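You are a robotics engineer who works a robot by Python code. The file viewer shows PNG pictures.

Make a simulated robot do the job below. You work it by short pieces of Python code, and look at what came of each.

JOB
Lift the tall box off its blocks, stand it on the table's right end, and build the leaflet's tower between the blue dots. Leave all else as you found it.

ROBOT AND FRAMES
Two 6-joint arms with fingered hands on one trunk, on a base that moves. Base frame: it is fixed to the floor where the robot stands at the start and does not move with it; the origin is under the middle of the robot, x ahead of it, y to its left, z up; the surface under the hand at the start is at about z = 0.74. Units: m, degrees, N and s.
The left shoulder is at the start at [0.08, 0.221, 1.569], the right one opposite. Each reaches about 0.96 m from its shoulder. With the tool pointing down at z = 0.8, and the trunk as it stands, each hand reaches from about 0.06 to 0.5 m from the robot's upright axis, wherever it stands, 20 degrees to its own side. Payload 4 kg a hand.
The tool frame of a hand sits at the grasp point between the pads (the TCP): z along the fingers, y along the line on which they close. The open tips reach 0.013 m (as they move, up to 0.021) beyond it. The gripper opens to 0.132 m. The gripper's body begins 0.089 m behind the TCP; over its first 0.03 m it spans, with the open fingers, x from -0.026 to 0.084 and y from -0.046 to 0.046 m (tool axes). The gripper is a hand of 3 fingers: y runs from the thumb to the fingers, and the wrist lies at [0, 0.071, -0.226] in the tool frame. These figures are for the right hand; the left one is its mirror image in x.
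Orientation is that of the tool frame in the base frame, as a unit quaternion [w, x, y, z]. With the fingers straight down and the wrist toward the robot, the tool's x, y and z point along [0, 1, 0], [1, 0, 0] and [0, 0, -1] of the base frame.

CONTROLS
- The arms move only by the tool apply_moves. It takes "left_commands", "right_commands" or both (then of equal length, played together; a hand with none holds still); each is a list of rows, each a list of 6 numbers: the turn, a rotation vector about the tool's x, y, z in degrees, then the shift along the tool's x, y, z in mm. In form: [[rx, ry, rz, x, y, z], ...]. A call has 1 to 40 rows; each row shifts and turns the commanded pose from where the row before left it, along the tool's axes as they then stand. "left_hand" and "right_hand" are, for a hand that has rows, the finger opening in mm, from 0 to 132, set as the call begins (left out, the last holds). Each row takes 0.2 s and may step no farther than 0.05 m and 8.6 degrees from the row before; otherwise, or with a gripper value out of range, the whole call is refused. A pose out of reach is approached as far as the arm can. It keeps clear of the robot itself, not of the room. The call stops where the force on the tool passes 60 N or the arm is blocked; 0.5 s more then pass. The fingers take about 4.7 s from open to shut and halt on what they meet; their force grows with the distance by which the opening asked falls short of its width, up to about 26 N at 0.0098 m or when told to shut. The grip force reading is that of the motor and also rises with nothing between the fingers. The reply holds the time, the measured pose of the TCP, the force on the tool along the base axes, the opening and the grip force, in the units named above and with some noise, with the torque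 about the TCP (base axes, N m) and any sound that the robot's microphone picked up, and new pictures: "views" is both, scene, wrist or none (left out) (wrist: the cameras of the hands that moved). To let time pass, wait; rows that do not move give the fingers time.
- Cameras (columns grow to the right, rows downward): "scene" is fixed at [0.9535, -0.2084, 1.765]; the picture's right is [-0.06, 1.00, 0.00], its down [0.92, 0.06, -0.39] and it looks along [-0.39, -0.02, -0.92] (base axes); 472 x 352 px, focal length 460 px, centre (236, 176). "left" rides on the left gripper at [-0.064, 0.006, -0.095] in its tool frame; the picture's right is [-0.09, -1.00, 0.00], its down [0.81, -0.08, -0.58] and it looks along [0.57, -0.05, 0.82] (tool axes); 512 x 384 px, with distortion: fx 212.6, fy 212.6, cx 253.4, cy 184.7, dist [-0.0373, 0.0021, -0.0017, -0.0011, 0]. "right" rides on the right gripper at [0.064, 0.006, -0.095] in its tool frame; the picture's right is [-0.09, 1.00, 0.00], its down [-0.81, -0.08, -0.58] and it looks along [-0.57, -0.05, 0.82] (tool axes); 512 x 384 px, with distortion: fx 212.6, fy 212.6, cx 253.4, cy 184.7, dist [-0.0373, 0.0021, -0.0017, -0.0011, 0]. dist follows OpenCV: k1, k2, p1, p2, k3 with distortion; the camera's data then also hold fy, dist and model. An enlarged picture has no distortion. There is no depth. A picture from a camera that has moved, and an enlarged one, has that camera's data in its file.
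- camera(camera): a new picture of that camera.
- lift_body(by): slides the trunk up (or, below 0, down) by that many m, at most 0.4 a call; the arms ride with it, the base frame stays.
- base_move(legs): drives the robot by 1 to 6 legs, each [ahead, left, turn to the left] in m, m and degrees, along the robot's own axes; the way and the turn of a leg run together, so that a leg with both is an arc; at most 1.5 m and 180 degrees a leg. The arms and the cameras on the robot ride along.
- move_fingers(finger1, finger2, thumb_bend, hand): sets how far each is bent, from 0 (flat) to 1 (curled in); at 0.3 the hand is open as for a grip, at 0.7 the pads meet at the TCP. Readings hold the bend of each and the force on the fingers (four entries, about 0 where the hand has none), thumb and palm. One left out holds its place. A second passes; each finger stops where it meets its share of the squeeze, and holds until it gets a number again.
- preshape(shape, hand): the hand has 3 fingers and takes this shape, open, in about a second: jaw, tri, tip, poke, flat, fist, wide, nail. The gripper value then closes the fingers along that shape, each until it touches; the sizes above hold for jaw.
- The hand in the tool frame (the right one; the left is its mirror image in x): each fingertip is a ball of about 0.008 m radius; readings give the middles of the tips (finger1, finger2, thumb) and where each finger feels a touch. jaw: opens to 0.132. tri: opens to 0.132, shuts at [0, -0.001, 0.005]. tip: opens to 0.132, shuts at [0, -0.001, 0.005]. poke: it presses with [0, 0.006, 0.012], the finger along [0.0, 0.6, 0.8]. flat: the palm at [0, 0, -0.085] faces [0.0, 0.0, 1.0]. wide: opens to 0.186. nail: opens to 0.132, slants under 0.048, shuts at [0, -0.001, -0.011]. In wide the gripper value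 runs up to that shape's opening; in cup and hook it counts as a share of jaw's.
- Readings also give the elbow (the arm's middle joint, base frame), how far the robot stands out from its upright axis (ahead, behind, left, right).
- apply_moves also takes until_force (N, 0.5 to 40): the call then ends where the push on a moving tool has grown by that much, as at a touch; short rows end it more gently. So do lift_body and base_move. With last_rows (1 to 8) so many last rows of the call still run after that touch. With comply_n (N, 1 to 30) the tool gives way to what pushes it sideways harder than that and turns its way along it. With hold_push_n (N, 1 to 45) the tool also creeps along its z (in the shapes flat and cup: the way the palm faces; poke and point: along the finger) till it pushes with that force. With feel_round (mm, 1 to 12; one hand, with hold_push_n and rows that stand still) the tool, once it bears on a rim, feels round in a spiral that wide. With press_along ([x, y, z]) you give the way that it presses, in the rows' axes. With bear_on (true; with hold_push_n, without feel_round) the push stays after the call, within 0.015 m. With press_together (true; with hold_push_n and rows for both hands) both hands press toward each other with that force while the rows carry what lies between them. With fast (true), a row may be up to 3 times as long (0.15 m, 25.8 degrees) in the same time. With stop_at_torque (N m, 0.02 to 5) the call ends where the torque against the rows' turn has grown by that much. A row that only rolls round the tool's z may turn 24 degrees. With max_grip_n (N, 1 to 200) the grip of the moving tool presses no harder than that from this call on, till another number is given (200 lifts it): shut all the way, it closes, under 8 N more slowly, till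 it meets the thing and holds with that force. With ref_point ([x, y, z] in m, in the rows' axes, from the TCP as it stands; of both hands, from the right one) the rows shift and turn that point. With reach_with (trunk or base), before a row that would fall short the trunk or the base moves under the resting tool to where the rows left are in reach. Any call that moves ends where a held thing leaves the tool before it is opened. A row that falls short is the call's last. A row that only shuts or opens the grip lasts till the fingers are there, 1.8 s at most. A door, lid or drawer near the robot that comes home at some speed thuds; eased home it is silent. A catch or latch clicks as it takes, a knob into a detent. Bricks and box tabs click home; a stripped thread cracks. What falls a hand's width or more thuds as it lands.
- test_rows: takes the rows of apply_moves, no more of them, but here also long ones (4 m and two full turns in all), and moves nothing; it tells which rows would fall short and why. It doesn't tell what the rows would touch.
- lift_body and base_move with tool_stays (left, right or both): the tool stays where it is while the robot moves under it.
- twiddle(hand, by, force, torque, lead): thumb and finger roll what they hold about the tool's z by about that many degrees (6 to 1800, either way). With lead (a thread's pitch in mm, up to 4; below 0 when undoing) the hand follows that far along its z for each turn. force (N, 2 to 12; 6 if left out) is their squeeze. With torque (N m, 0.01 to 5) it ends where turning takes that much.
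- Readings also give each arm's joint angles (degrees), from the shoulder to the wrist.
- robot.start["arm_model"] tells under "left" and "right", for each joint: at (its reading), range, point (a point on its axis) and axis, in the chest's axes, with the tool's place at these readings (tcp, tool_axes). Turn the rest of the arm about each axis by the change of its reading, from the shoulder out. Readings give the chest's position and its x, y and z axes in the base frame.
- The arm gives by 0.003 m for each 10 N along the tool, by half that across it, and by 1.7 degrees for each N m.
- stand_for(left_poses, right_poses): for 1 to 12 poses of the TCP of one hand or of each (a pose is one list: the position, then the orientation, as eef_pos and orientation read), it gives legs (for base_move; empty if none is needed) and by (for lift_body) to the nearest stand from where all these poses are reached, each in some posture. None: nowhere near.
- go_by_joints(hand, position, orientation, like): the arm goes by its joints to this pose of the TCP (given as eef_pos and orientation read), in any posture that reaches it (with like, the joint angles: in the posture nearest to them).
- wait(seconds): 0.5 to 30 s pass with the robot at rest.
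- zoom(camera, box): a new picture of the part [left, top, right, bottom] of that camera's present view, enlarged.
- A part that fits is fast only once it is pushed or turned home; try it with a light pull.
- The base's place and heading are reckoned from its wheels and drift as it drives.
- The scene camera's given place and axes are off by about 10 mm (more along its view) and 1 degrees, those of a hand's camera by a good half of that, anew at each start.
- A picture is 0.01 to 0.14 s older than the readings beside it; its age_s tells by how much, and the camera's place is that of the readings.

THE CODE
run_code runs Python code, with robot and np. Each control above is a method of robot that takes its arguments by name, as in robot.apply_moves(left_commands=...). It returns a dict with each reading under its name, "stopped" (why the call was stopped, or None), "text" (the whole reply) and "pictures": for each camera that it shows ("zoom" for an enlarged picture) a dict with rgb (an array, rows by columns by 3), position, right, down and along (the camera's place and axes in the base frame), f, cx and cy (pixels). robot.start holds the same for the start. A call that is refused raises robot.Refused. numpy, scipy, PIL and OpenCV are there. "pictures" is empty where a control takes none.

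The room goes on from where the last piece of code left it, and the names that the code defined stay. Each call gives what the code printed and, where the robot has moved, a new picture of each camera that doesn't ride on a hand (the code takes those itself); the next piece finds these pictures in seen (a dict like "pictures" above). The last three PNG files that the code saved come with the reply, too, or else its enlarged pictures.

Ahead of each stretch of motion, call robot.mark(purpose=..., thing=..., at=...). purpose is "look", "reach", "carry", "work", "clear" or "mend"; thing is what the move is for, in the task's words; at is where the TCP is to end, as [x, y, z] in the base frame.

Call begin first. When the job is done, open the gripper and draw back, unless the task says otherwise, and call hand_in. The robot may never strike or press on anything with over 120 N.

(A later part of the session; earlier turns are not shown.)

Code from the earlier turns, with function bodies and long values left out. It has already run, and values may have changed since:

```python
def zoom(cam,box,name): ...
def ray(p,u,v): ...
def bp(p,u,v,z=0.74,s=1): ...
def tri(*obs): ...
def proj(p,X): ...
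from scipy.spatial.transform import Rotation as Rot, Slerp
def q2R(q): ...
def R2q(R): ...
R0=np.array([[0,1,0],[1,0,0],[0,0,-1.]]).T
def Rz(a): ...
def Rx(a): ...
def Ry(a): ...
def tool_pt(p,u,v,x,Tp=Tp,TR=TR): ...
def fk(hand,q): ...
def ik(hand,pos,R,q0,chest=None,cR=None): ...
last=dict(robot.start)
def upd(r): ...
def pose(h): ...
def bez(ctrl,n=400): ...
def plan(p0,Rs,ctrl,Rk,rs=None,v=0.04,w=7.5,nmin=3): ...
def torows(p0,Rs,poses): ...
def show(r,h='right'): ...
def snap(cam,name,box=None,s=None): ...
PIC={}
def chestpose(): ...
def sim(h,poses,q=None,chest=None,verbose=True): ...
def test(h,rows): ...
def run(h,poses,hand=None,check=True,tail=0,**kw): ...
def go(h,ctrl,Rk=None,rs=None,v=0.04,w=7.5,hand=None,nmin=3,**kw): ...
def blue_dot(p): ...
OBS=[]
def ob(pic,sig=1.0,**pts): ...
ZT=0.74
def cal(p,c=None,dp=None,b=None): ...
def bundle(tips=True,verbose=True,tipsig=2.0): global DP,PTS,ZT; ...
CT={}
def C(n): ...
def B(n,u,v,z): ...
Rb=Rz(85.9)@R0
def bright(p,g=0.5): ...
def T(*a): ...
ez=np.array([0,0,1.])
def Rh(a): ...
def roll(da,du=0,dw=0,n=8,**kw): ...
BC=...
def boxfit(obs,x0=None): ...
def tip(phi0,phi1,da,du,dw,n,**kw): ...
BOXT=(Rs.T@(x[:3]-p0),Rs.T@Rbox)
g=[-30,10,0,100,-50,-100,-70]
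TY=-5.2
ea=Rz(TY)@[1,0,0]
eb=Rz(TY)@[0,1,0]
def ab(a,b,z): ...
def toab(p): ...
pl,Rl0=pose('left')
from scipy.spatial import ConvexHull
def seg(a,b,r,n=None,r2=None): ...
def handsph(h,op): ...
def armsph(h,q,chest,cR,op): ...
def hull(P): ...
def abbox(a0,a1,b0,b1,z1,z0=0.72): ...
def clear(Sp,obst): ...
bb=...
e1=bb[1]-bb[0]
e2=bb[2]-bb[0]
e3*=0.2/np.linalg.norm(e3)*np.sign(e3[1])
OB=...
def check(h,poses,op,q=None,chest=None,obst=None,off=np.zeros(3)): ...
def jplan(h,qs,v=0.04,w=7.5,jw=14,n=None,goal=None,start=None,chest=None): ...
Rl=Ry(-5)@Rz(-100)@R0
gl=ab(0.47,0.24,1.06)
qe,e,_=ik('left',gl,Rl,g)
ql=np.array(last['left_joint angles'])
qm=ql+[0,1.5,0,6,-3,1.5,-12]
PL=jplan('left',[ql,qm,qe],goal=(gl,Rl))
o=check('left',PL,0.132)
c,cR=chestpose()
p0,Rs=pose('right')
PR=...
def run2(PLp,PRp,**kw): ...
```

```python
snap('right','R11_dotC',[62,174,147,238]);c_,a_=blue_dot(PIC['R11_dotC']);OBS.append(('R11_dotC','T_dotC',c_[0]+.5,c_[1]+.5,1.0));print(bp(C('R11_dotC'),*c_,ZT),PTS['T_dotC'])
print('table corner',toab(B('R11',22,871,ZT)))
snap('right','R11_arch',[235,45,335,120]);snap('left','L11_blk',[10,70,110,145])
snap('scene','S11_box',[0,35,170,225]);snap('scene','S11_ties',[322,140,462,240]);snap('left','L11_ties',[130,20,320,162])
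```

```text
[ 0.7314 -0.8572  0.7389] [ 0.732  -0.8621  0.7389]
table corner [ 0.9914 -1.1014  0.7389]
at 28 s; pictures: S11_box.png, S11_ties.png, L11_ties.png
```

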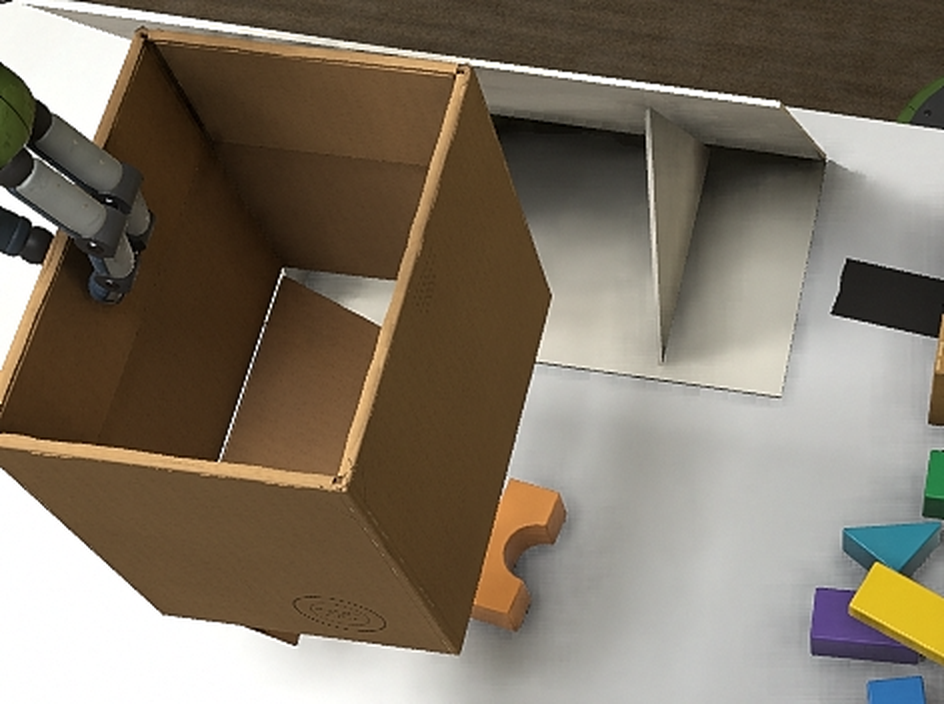

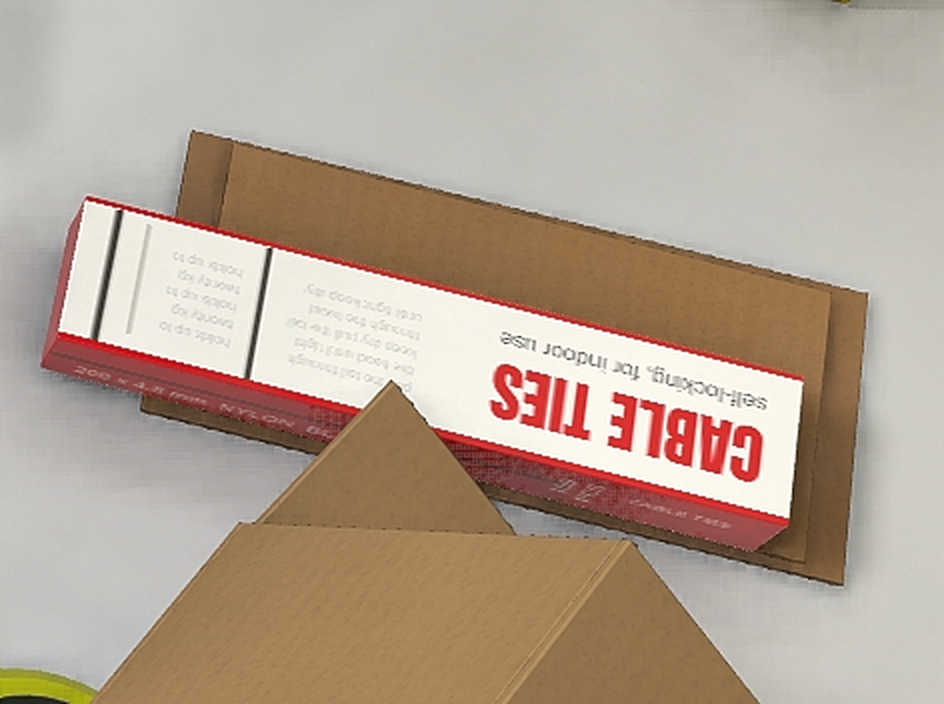

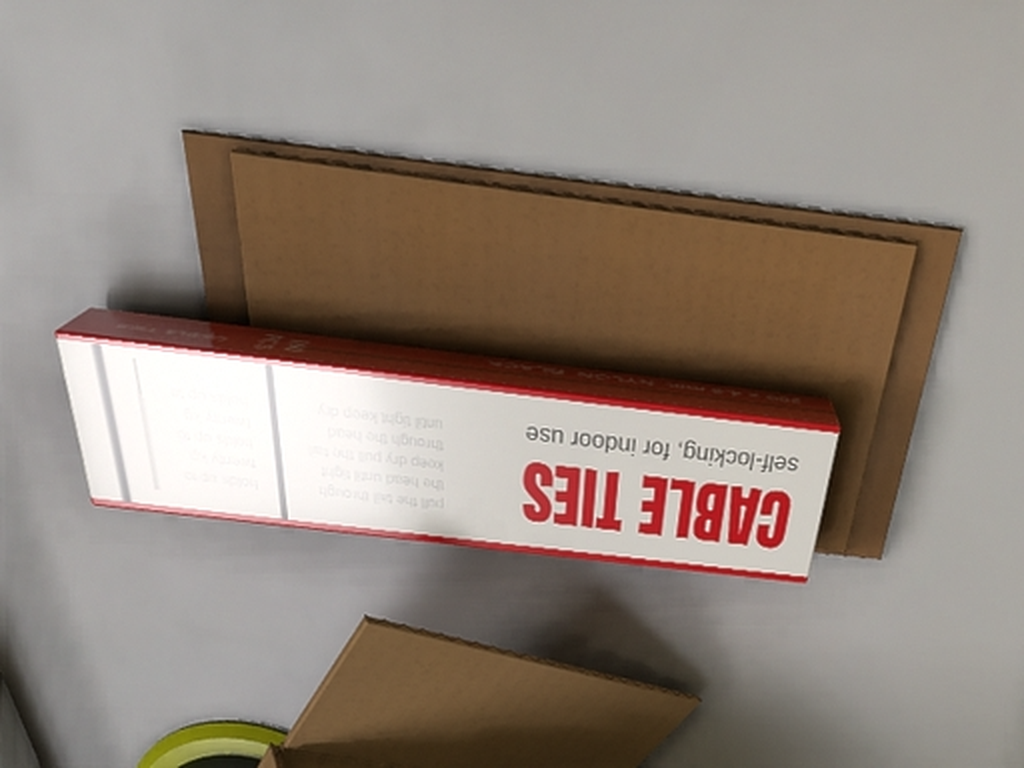

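View /workdir/runs/start0/R11_arch.png

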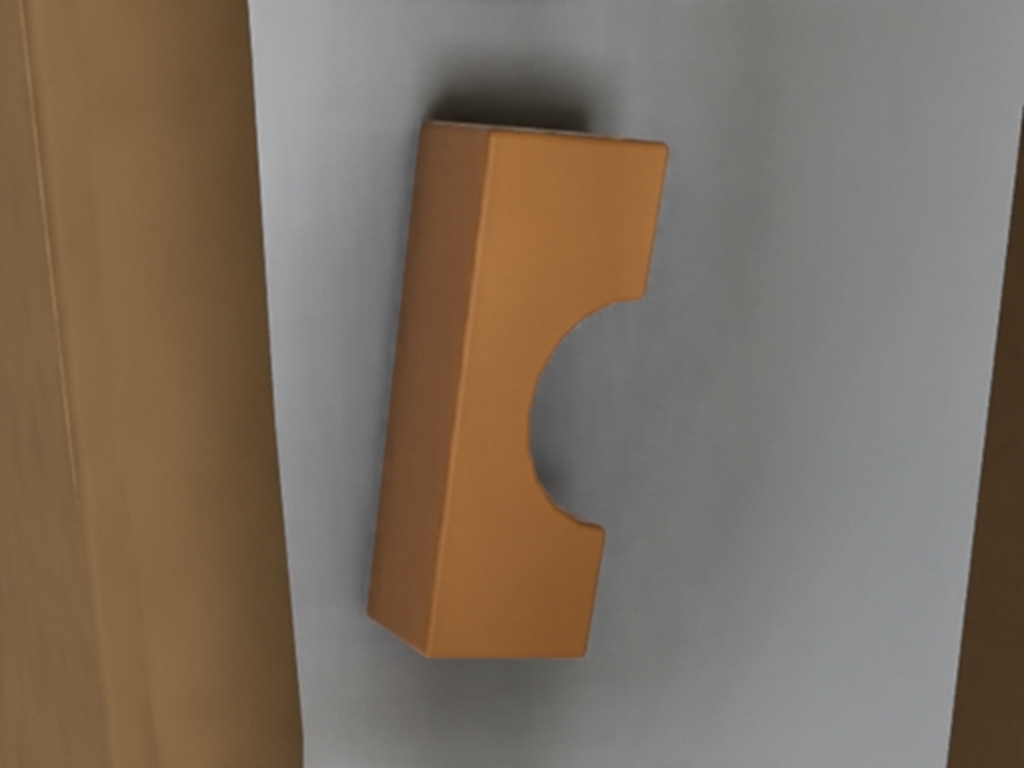

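View /workdir/runs/start0/L11_blk.png

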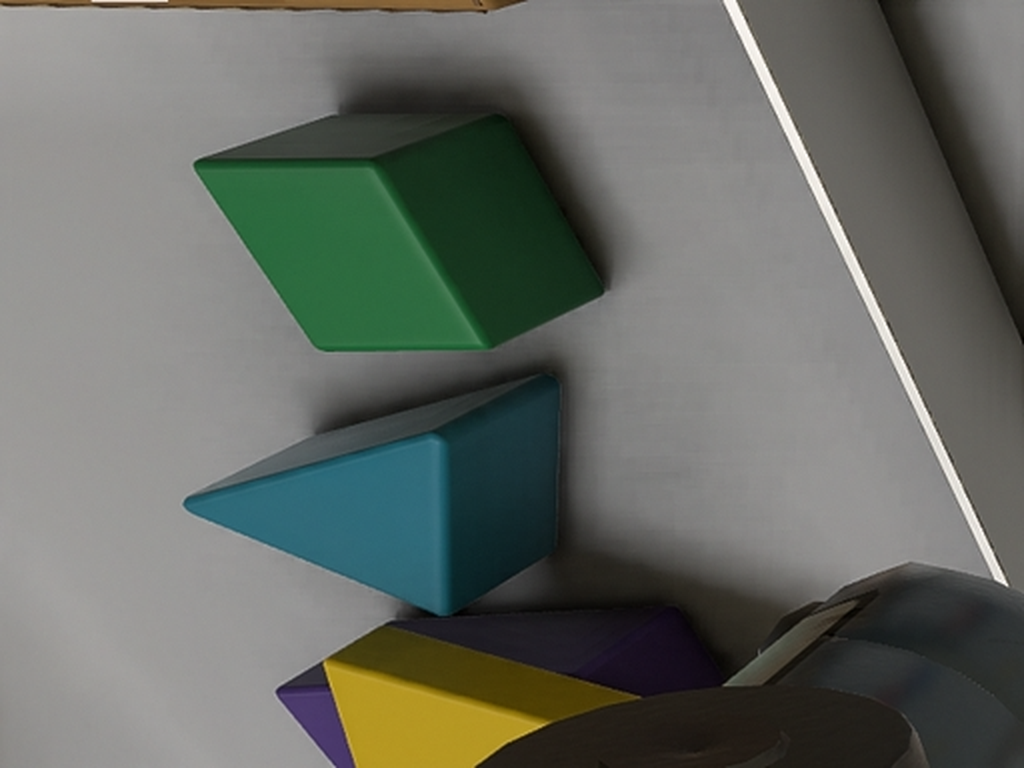

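```python
ob('R11_arch',1.5,a1=(490,131),a2=(669,143),a3=(585,657),a4=(428,658),a5=(645,296),a6=(604,527))
ob('L11_blk',2,G1=(191,162),G2=(374,162),G3=(488,350),G4=(319,351))
ob('S11_blk',1.2,G1=(431,80),G2=(530,92),G3=(519,179),G4=(419,168))
ob('L11_ties',1.0,k1=(183,132),k2=(962,230),k3=(881,558),k4=(54,333),k5=(840,431),k6=(807,583),k7=(94,505),k8=(365,616))
ob('S11_ties',1.0,k1=(192,130),k2=(868,293),k3=(844,584),k4=(85,196),k5=(803,377),k6=(790,523),k7=(57,337),k8=(392,381))
ob('L0',0.8,k1=(1115,183),k2=(909,577),k3=(750,541),k4=(1093,43),k5=(857,550),k6=(768,530),k8=(864,285))
bundle(True,True)
x=boxfit([('R11','tfr',(811,986)),('R11','tfl',(1328,805)),('S11_box','tfl',(344,493)),('S11_box','tnl',(471,65)),('S11_box','tnr',(138,28)),('S11_box','bnl',(552,296)),('S11_box','bfr',(163,613)),('S11_box','bfl',(460,654))])
p0,Rs=pose('right');Rbox=Rot.from_euler('ZXY',x[3:],degrees=True).as_matrix();BOXT=(Rs.T@(x[:3]-p0),Rs.T@Rbox)
o,d=ray(C('S11_box'),297/2,645/2);o=Rbox.T@(o-x[:3]);d=Rbox.T@d;f_=o+d*(0.107-o[0])/d[0];print('flap tip in box frame',f_,np.degrees(np.arctan2(-f_[2],f_[1])))
print('table corner',toab(B('R11',22,871,ZT)),toab(B('R0',490,989,ZT)),toab(B('R0',1030,988,ZT)),'tcp',toab(p0),'box',toab(x[:3]))
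print({k:toab(PTS[k]) for k in PTS if 'dot' in k})
```

```text
L0 {'k1': (0.0, -0.0), 'k2': (-0.2, 0.3), 'k3': (-0.1, -0.0), 'k4': (-0.4, -0.2), 'k5': (-0.3, 0.2), 'k6': (0.2, -0.1), 'k8': (0.4, -0.1)}
L11_blk {'G1': (0.2, 0.1), 'G2': (0.1, 0.1), 'G3': (-0.1, -0.1), 'G4': (-0.1, -0.1)}
L11_ties {'k1': (0.1, 0.0), 'k2': (0.0, -0.0), 'k3': (0.3, 0.1), 'k4': (-0.1, -0.1), 'k5': (-0.5, -0.3), 'k6': (0.2, 0.2), 'k7': (-0.3, -0.2), 'k8': (0.6, 0.4)}
R0 {'s1': (-0.2, -0.0), 's2': (-0.0, 0.0)}
R0_arch {'a1': (0.7, 0.7), 'a2': (-0.3, -0.4), 'a3': (0.7, 0.4), 'a4': (-0.2, 0.0), 'a5': (-0.2, 0.2), 'a6': (-1.1, -1.1), 'T_a2': (0.2, 0.2), 'T_a3': (-0.5, 0.1)}
R0_dotA {'T_dotA': (0.2, -0.3)}
R0_dotB {'T_dotB': (-0.0, 0.0)}
R0_dotC {'T_dotC': (-0.1, 0.4)}
R11_arch {'a1': (0.8, 0.2), 'a2': (-0.2, 0.6), 'a3': (0.1, -0.6), 'a4': (-0.2, -1.3), 'a5': (-0.4, 0.7), 'a6': (0.1, 0.4)}
R11_dotC {'T_dotC': (-0.1, 0.1)}
R2 {'b1': (0.4, -0.1)}
R2_arch {'a1': (-0.1, -0.2), 'a2': (-0.6, 0.2), 'a3': (0.3, 0.1), 'a4': (-0.3, 0.3), 'a5': (0.5, 0.2), 'a6': (-0.3, 0.2), 'T_a2': (0.3, 0.6), 'T_a3': (-0.3, 0.3)}
R2_dotA {'T_dotA': (-0.6, -0.8)}
R2_dotC {'T_dotC': (0.3, -0.3)}
R2_in {'g1': (0.1, -0.0), 'g2': (-0.4, 0.2), 'g3': (-0.3, 0.1), 'g4': (0.2, -0.0), 't2': (-0.0, 0.0), 't3': (-0.3, 0.1), 'y2': (-0.1, 0.0), 'y3': (-0.2, 0.1), 'c1': (-0.2, 0.1)}
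R4_arch {'a1': (0.3, -1.0), 'a2': (0.2, -0.1), 'a3': (0.0, -0.5), 'a4': (0.7, 0.9), 'a5': (-0.0, -0.2), 'a6': (-1.3, 0.3), 'T_a2': (0.1, -0.4), 'T_a3': (0.2, 0.7)}
S11_blk {'G1': (-0.1, -0.2), 'G2': (-0.1, -0.1), 'G3': (0.1, 0.1), 'G4': (0.1, 0.1)}
S11_ties {'k1': (-0.0, -0.0), 'k2': (-0.2, -0.0), 'k3': (-0.3, -0.1), 'k4': (0.2, -0.2), 'k5': (0.3, 0.1), 'k6': (-0.1, -0.0), 'k7': (0.2, 0.3), 'k8': (-0.4, -0.1)}
S2_arch {'a1': (-0.3, 0.4), 'a2': (0.3, -0.1), 'a3': (-0.1, -0.2), 'a4': (-0.3, -0.1), 'a5': (0.3, -0.8), 'a6': (0.3, 1.7), 'T_a2': (0.0, -0.9), 'T_a3': (0.4, -0.2)}
S2_dotA {'T_dotA': (-0.2, 0.3)}
S2_dotB {'T_dotB': (0.0, 0.0)}
Z2 {'s1': (-0.2, 0.4), 's2': (-0.0, 0.0)}
Z7 {'b1': (-1.2, -0.1), 'g1': (-0.1, 0.0), 'g2': (0.6, -0.2), 'g3': (0.4, -0.1), 'g4': (-0.2, 0.0), 't2': (0.0, -0.0), 't3': (0.3, -0.0), 'y2': (0.1, -0.0), 'y3': (0.2, -0.0), 'c1': (0.2, -0.1)}
tip R2 0 [ 2.9 -1.1]
tip R2 1 [1.1 0.3]
tip R2 2 [ 1.1 -0.5]
tip R1 0 [-0.   0.9]
tip R1 1 [0.1 0.6]
tip R1 2 [1.5 0.9]
cost 16.42261965581085 right [ 0.0016 -0.0034 -0.009  -0.0002  0.0043 -0.0022] [0.0004 0.0005 0.0009 0.0018 0.0019 0.0021] 
scene [ 0.0017  0.0011  0.0062  0.0021  0.0155 -0.0164] ZT 0.7426739127723886 0.001245830058777991 {}
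box origin [ 0.5557 -0.5882  0.8808] h,u,w [ 0.0028 -0.3267  0.1419] yaw,tilt,pitch [-4.1  1.6 -0.4] res 2.1
flap tip in box frame [ 0.107   0.0613 -0.0393] 32.629709175470815
table corner [ 0.9892 -1.0968  0.7427] [ 0.2767 -1.1005  0.7427] [ 0.9007 -1.1013  0.7427] tcp [ 0.6052 -0.5365  1.0596] box [ 0.6067 -0.5355  0.8808]
{'T_dotA': array([ 0.8345, -0.3391,  0.7428]), 'T_dotB': array([ 0.3581, -0.7507,  0.7427]), 'T_dotC': array([ 0.805 , -0.7857,  0.7427])}
at 28 s; pictures: none, as the robot has not moved
```

```python
robot.mark(purpose='carry',thing='tall box',at=[float(v) for v in ab(0.61,-1.035,0.919)])
r=upd(robot.base_move(legs=[[0,-0.48,0]]));show(r);show(r,'left')
STAND=1
_snap=snap
def snap(cam,name,box=None,s=None):
    p=_snap(cam,name,box,s);p['stand']=STAND if cam!='scene' else 0;return p
snap('right','R12');snap('left','L12');snap('scene','S12')
```

```text
t 31.5 stopped None
  eef_pos [0.5562, -1.0681, 1.0596]
  orientation [0.007, 0.032, 0.99, 0.137]
  contact_force [0.6, -0.4, -1.6]
  wrist_torque [-0.1, 0.0, 0.03]
  opening 0.0035
  grasp_force 26.2
  finger forces [13.1, 13.6, 0.1, 0.0, 26.7, 0.0]
  fingertips [[0.0117, 0.0057, 0.0053], [-0.0123, 0.0064, 0.0049], [0.0004, -0.0108, 0.0034]]
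  joint angles [37.4, 35.6, 0.0, 62.8, -20.0, -84.4, -124.0]
  elbow [0.28, -0.8495, 1.2844]
  chest [0.0043, -0.4834, 1.5688] base [-0.0011, -0.4794, 0.1]
  + right_touch [[0.0118, 0.0015, 0.0041], [-0.0107, 0.0, 0.0026], [0.0002, -0.005, 0.0047]]
t 31.5 stopped None
  eef_pos [0.4862, -0.281, 1.0608]
  orientation [-0.001, 0.995, -0.086, 0.045]
  contact_force [0.2, -0.4, 0.6]
  wrist_torque [0.03, 0.02, 0.0]
  opening 0.132
  grasp_force 0.1
  finger forces [0.0, 0.0, 0.0, 0.0, 0.1, 0.0]
  fingertips [[-0.0125, 0.0738, 0.0052], [0.0113, 0.0738, 0.0041], [0.0005, -0.0737, 0.0041]]
  joint angles [-13.7, 1.9, 0.0, 109.8, -42.5, -104.8, -98.2]
  elbow [0.1288, -0.2716, 1.1946]
  chest [0.0043, -0.4834, 1.5688] base [-0.0011, -0.4794, 0.1]
  + right_touch [[0.0118, 0.0015, 0.0041], [-0.0107, 0.0, 0.0026], [0.0002, -0.005, 0.0047]]
at 32 s; pictures: scene, R12.png, L12.png, S12.png
```

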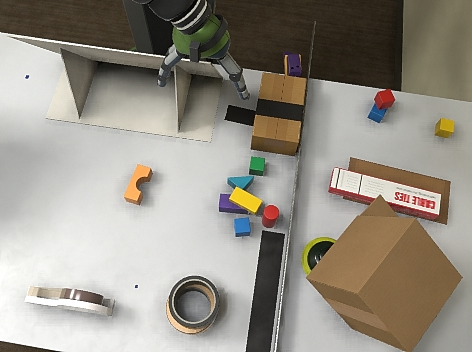

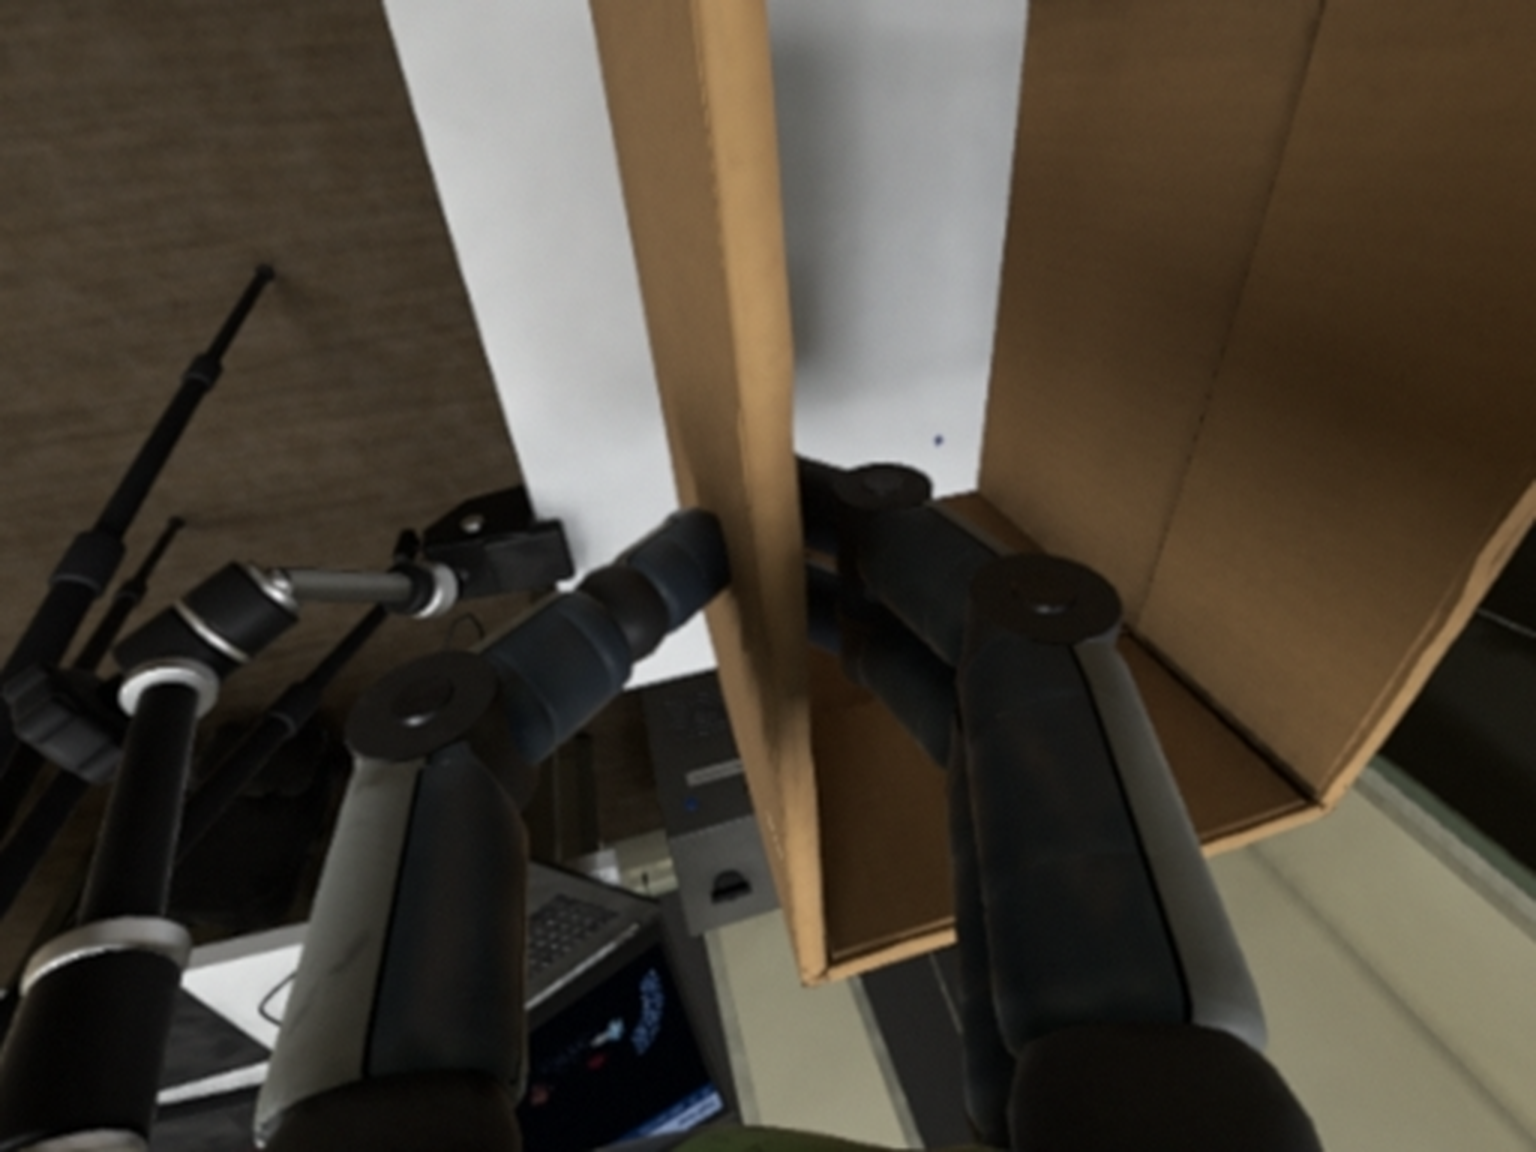

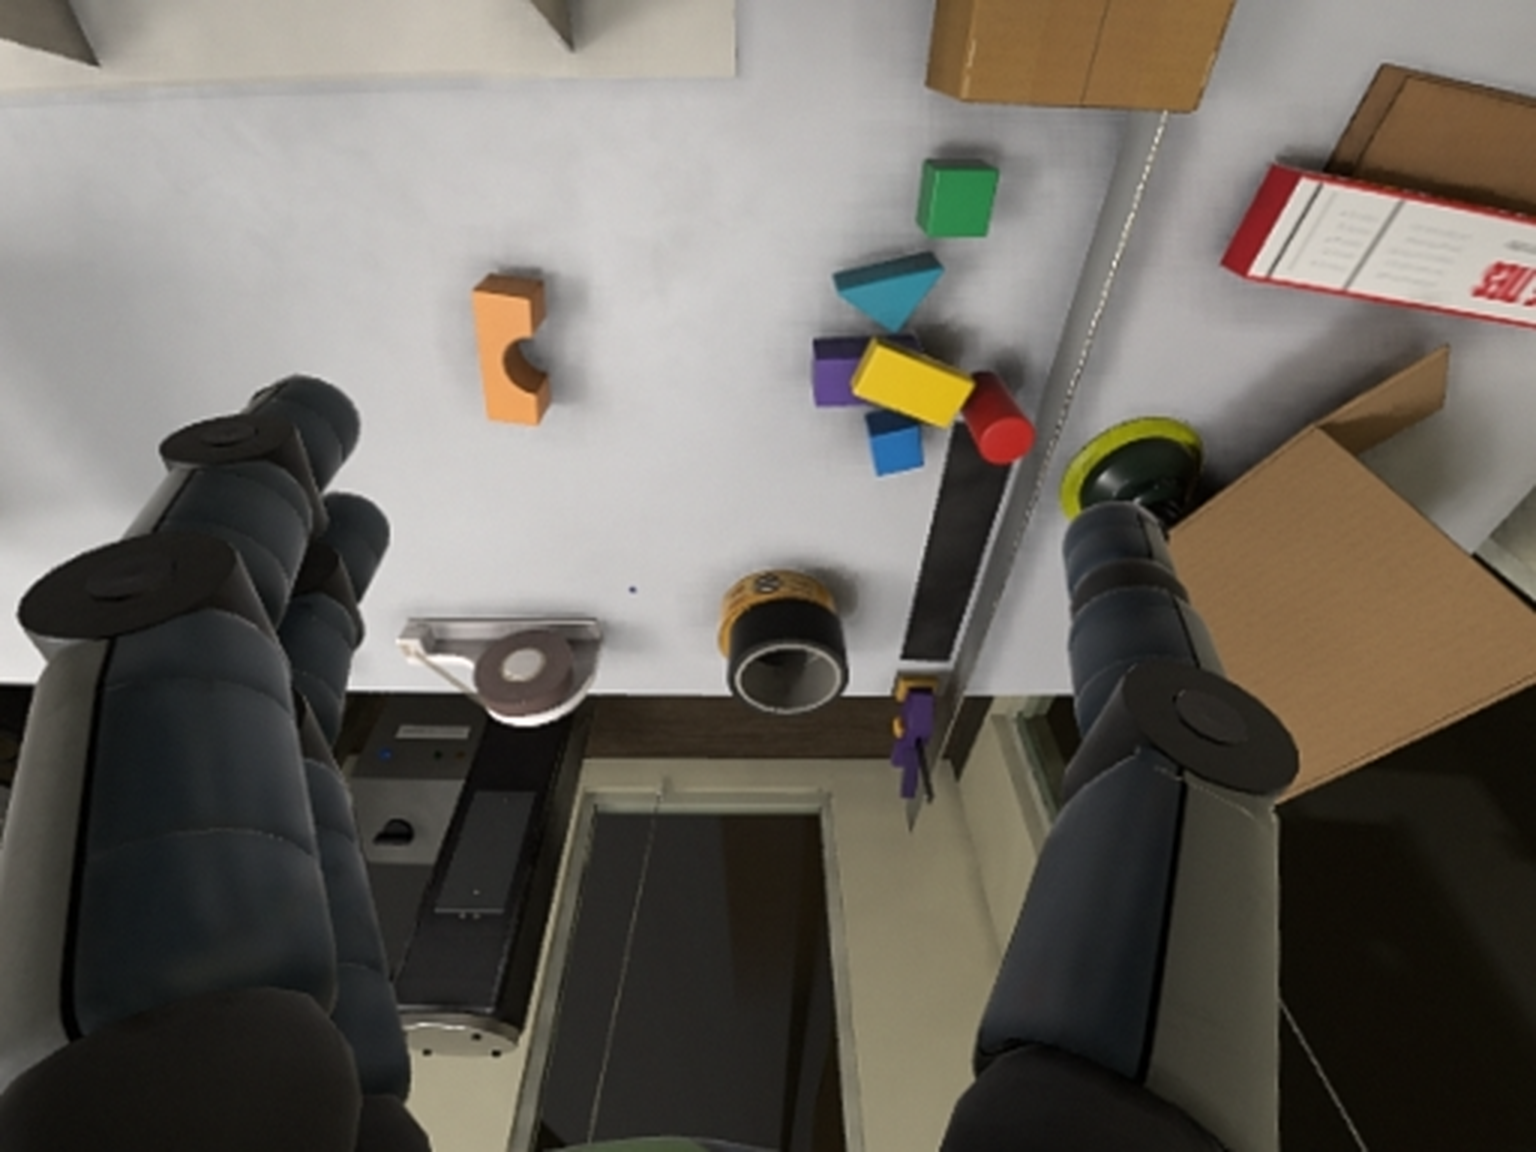

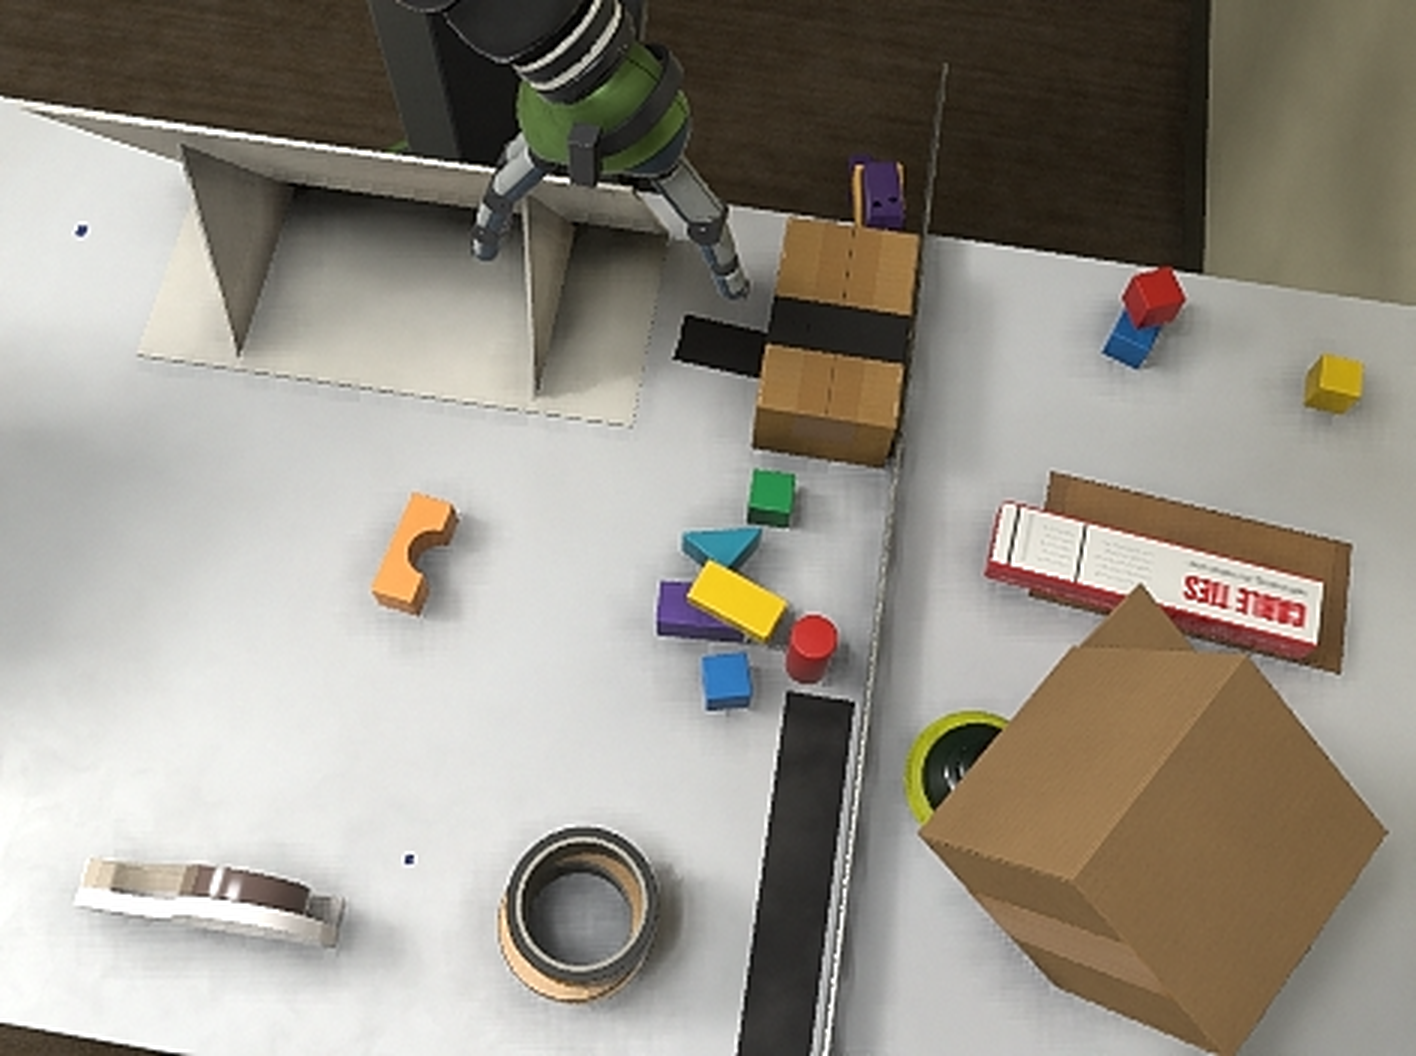

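```python
for cam,n,box,k in [('right','R12_dotC',[270,115,355,179],'T_dotC'),('left','L12_dotA',[168,160,253,224],'T_dotA')]:
    snap(cam,n,box);c_,a_=blue_dot(PIC[n]);print(c_,a_,bp(C(n),*c_,ZT),PTS[k])
    if np.linalg.norm(bp(C(n),*c_,ZT)-PTS[k])<0.02:OBS.append((n,k,c_[0]+.5,c_[1]+.5,1.0))
snap('left','L12_arch',[125,80,220,151]);snap('left','L12_blk',[235,45,390,165])
print('edge',toab(B('R12',383,0,ZT)),toab(B('R12',525,485,ZT)),'clamp',toab(B('R12',563,520,ZT+.01)))
```

```text
[255.0545 191.84  ] 275 [ 0.7322 -0.8518  0.7427] [ 0.7305 -0.8554  0.7427]
[259.4726 217.6027] 146 [ 0.7964 -0.4091  0.7427] [ 0.8003 -0.4133  0.7428]
edge [ 0.5231 -1.0957  0.7427] [ 0.781  -1.0965  0.7427] clamp [ 0.8078 -1.0774  0.7527]
at 32 s; pictures: L12_dotA.png, L12_arch.png, L12_blk.png
```

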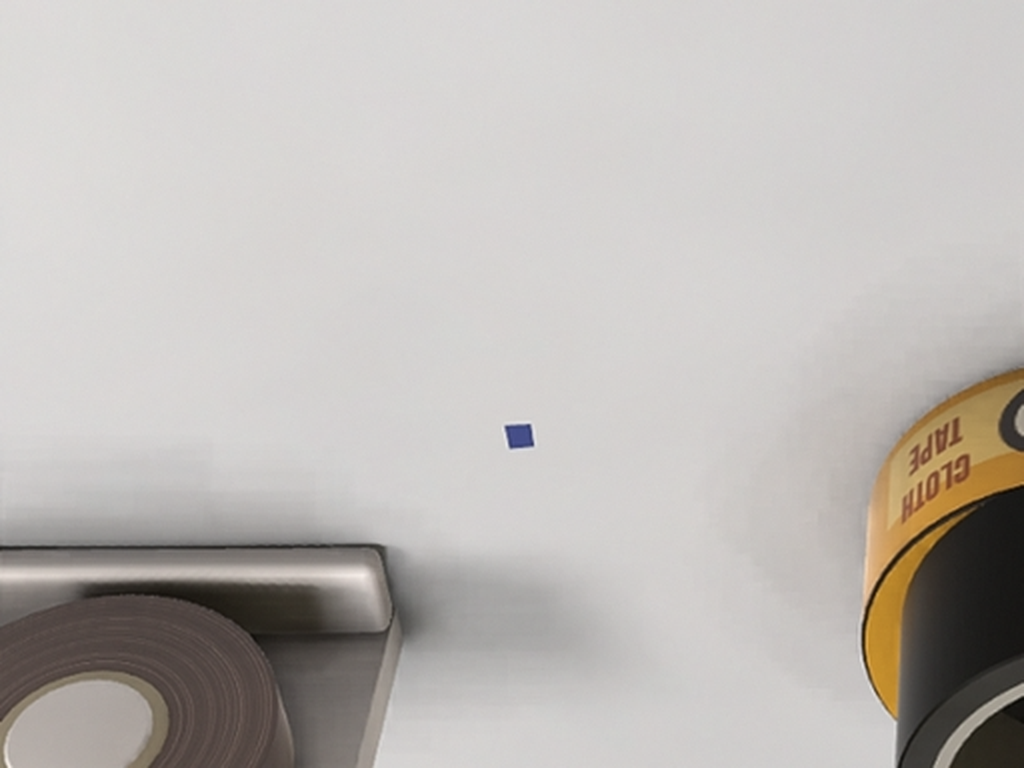

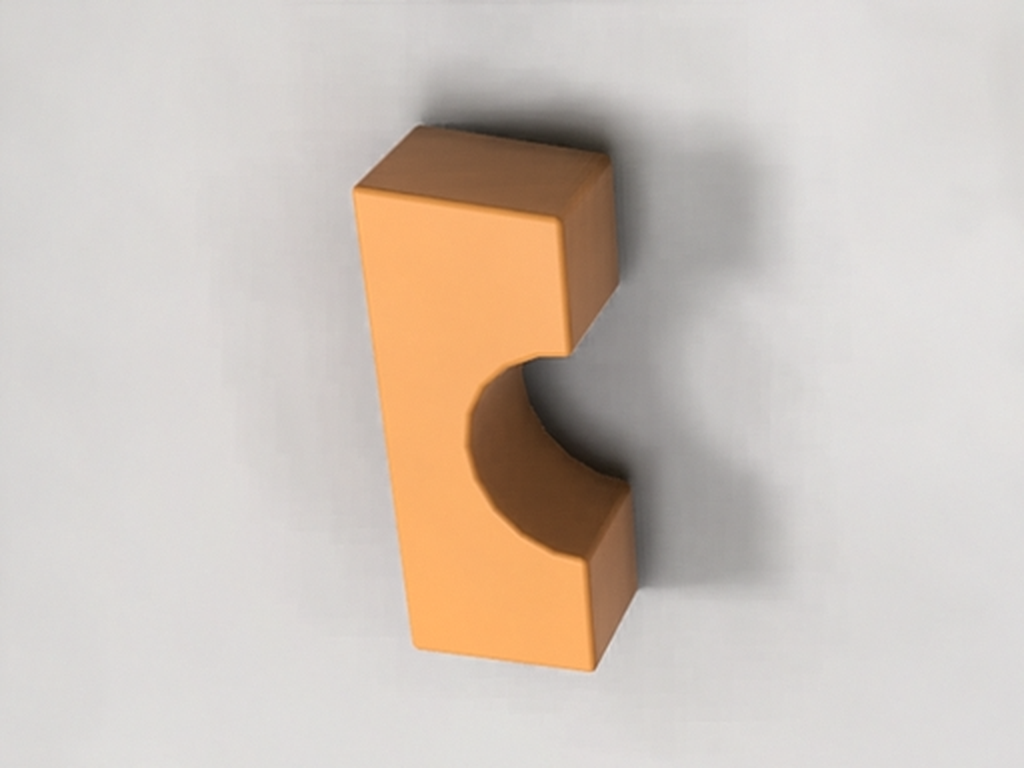

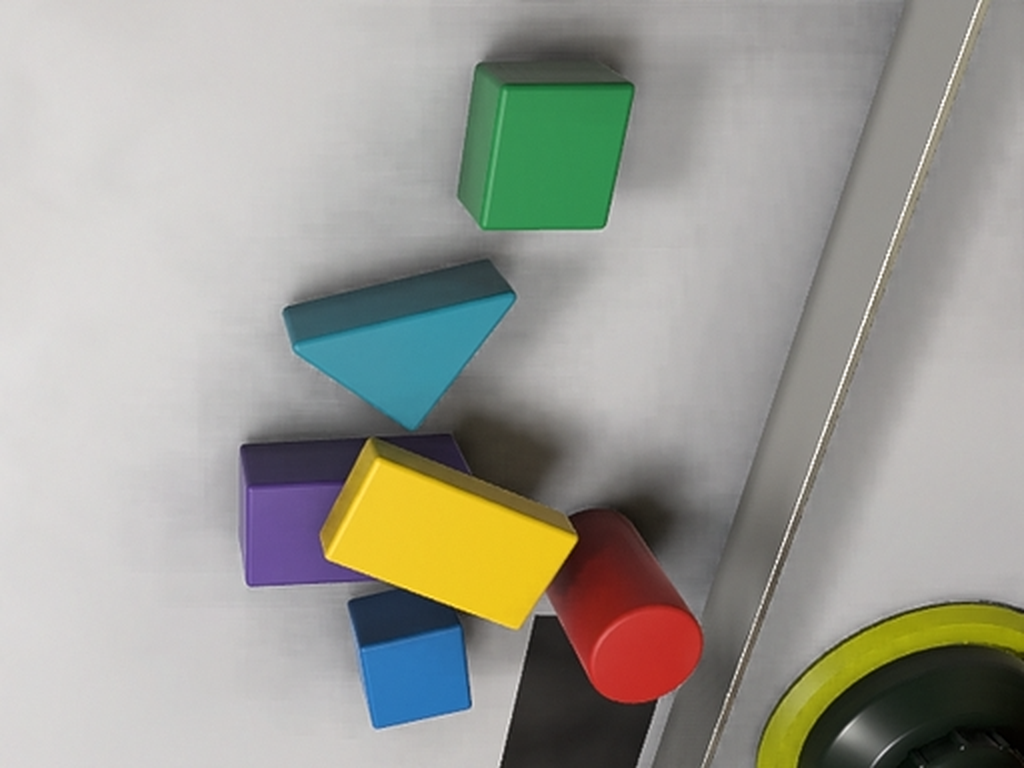

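```python
p0,Rs=pose('right');Rp=Rz(-1)@Rh(-1.6)@Rs
gp=ab(0.59,-1.028,0.931)
robot.mark(purpose='carry',thing='tall box',at=[float(v) for v in ab(0.59,-1.028,0.919)])
r=go('right',[ab(0.60,-1.02,1.03),ab(0.59,-1.024,0.98),gp],[Rp],v=0.025)
p0,Rs=pose('right')
r=run('right',[(p0-ez*0.003*i,Rs) for i in range(1,8)],until_force=2.5)
print(r['text'][:400])
snap('right','R13')
```

```text
9 rows
t 33.9 stopped None
  eef_pos [0.493, -1.077, 0.9301]
  orientation [0.006, 0.039, 0.992, 0.122]
  contact_force [-0.3, 0.3, -1.3]
  wrist_torque [-0.07, 0.01, 0.01]
  opening 0.0035
  grasp_force 26.6
  finger forces [13.2, 13.7, 0.1, 0.1, 27.1, 0.1]
  fingertips [[0.0117, 0.0057, 0.0053], [-0.0123, 0.0064, 0.0049], [0.0004, -0.0108, 0.0034]]
  joint angles [41.5, 29.2, 0.0, 51.6, -22.4, -66.1, -120.2]
  elbow [0.2431, -0.8423, 1.2633]
  chest [0.0041, -0.4822, 1.5694] base [-0.0011, -0.4794, 0.1]
  + right_touch [[0.0121, 0.0023, 0.0047], [-0.0117, 0.001, 0.0031], [0.0002, -0.0059, 0.004]]
  + right joints allow a turn about the tool's z of [40.0, -40.0]
7 rows
t 35.6 stopped stopped in row 6 (right hand): the force on the tool changed by as much as was asked; the commanded pose now lies on the row's line, as far along as the tool got
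  eef_pos [0.4955, -1.0773, 0.9175]
  orientation [0.006, 0.039, 0.992, 0.122]
  contact_force [-0.2, 0.6, -1.1]
  wrist_torque [-0.09, 0.04, 0.0]
  opening 0.0034
  grasp_force 26.5
  finger forces [13.7, 13.3, 0.0, 0.0, 27.0, 0.0]
  fingertips [[0.0117, 0.0057, 0.0053], [-0.0123, 0.0064, 0.0049], [0.0004, -0.0108, 0.0034]]
  joint angles [41.5, 30.2, 0.0, 48.0, -22.9, -63.7, -119.1]
  elbow [0.2479, -0.8458, 1.2626]
  chest [0.0045, -0.4825, 1.5693] base [-0.0011, -0.4794, 0.1]
  + right_touch [[0.0117, 0.0004, 0.0047], [-0.0103, 0.0014, 0.0028], [0.0001, -0.0045, 0.0034]]
  + right joints allow a turn about the tool's z of [30.0, -40.0]
  + stopped in row 6 (right hand) the force on the tool changed by as much as was asked; the commanded pose now lies on the row's line, as far along as the tool got
t: 35.6
left_eef_pos: [0.4857, -0.2807, 1.061]
left_orientation: [-0.001, 0.995, -0.085, 0.045]
left_contact_force: [0.1, -0.6, 0.4]
left_wrist_torque: [-0.01, -0.01, 0.03]
left_opening: 0.132
left_grasp_force: 0.1
left_shape: jaw
left_bend: [0.3, 0.3, 0.3]
left_finger forces: [0.1, 0.1, 0.0, 0.0, 0.1, 0.0]
left_fingertips: [[-0.0125, 0.0738, 0.0052], [0.0113, 0.0738, 0.0041], [0.0005, -0.0737, 0.
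at 36 s; pictures: scene, R13.png
```

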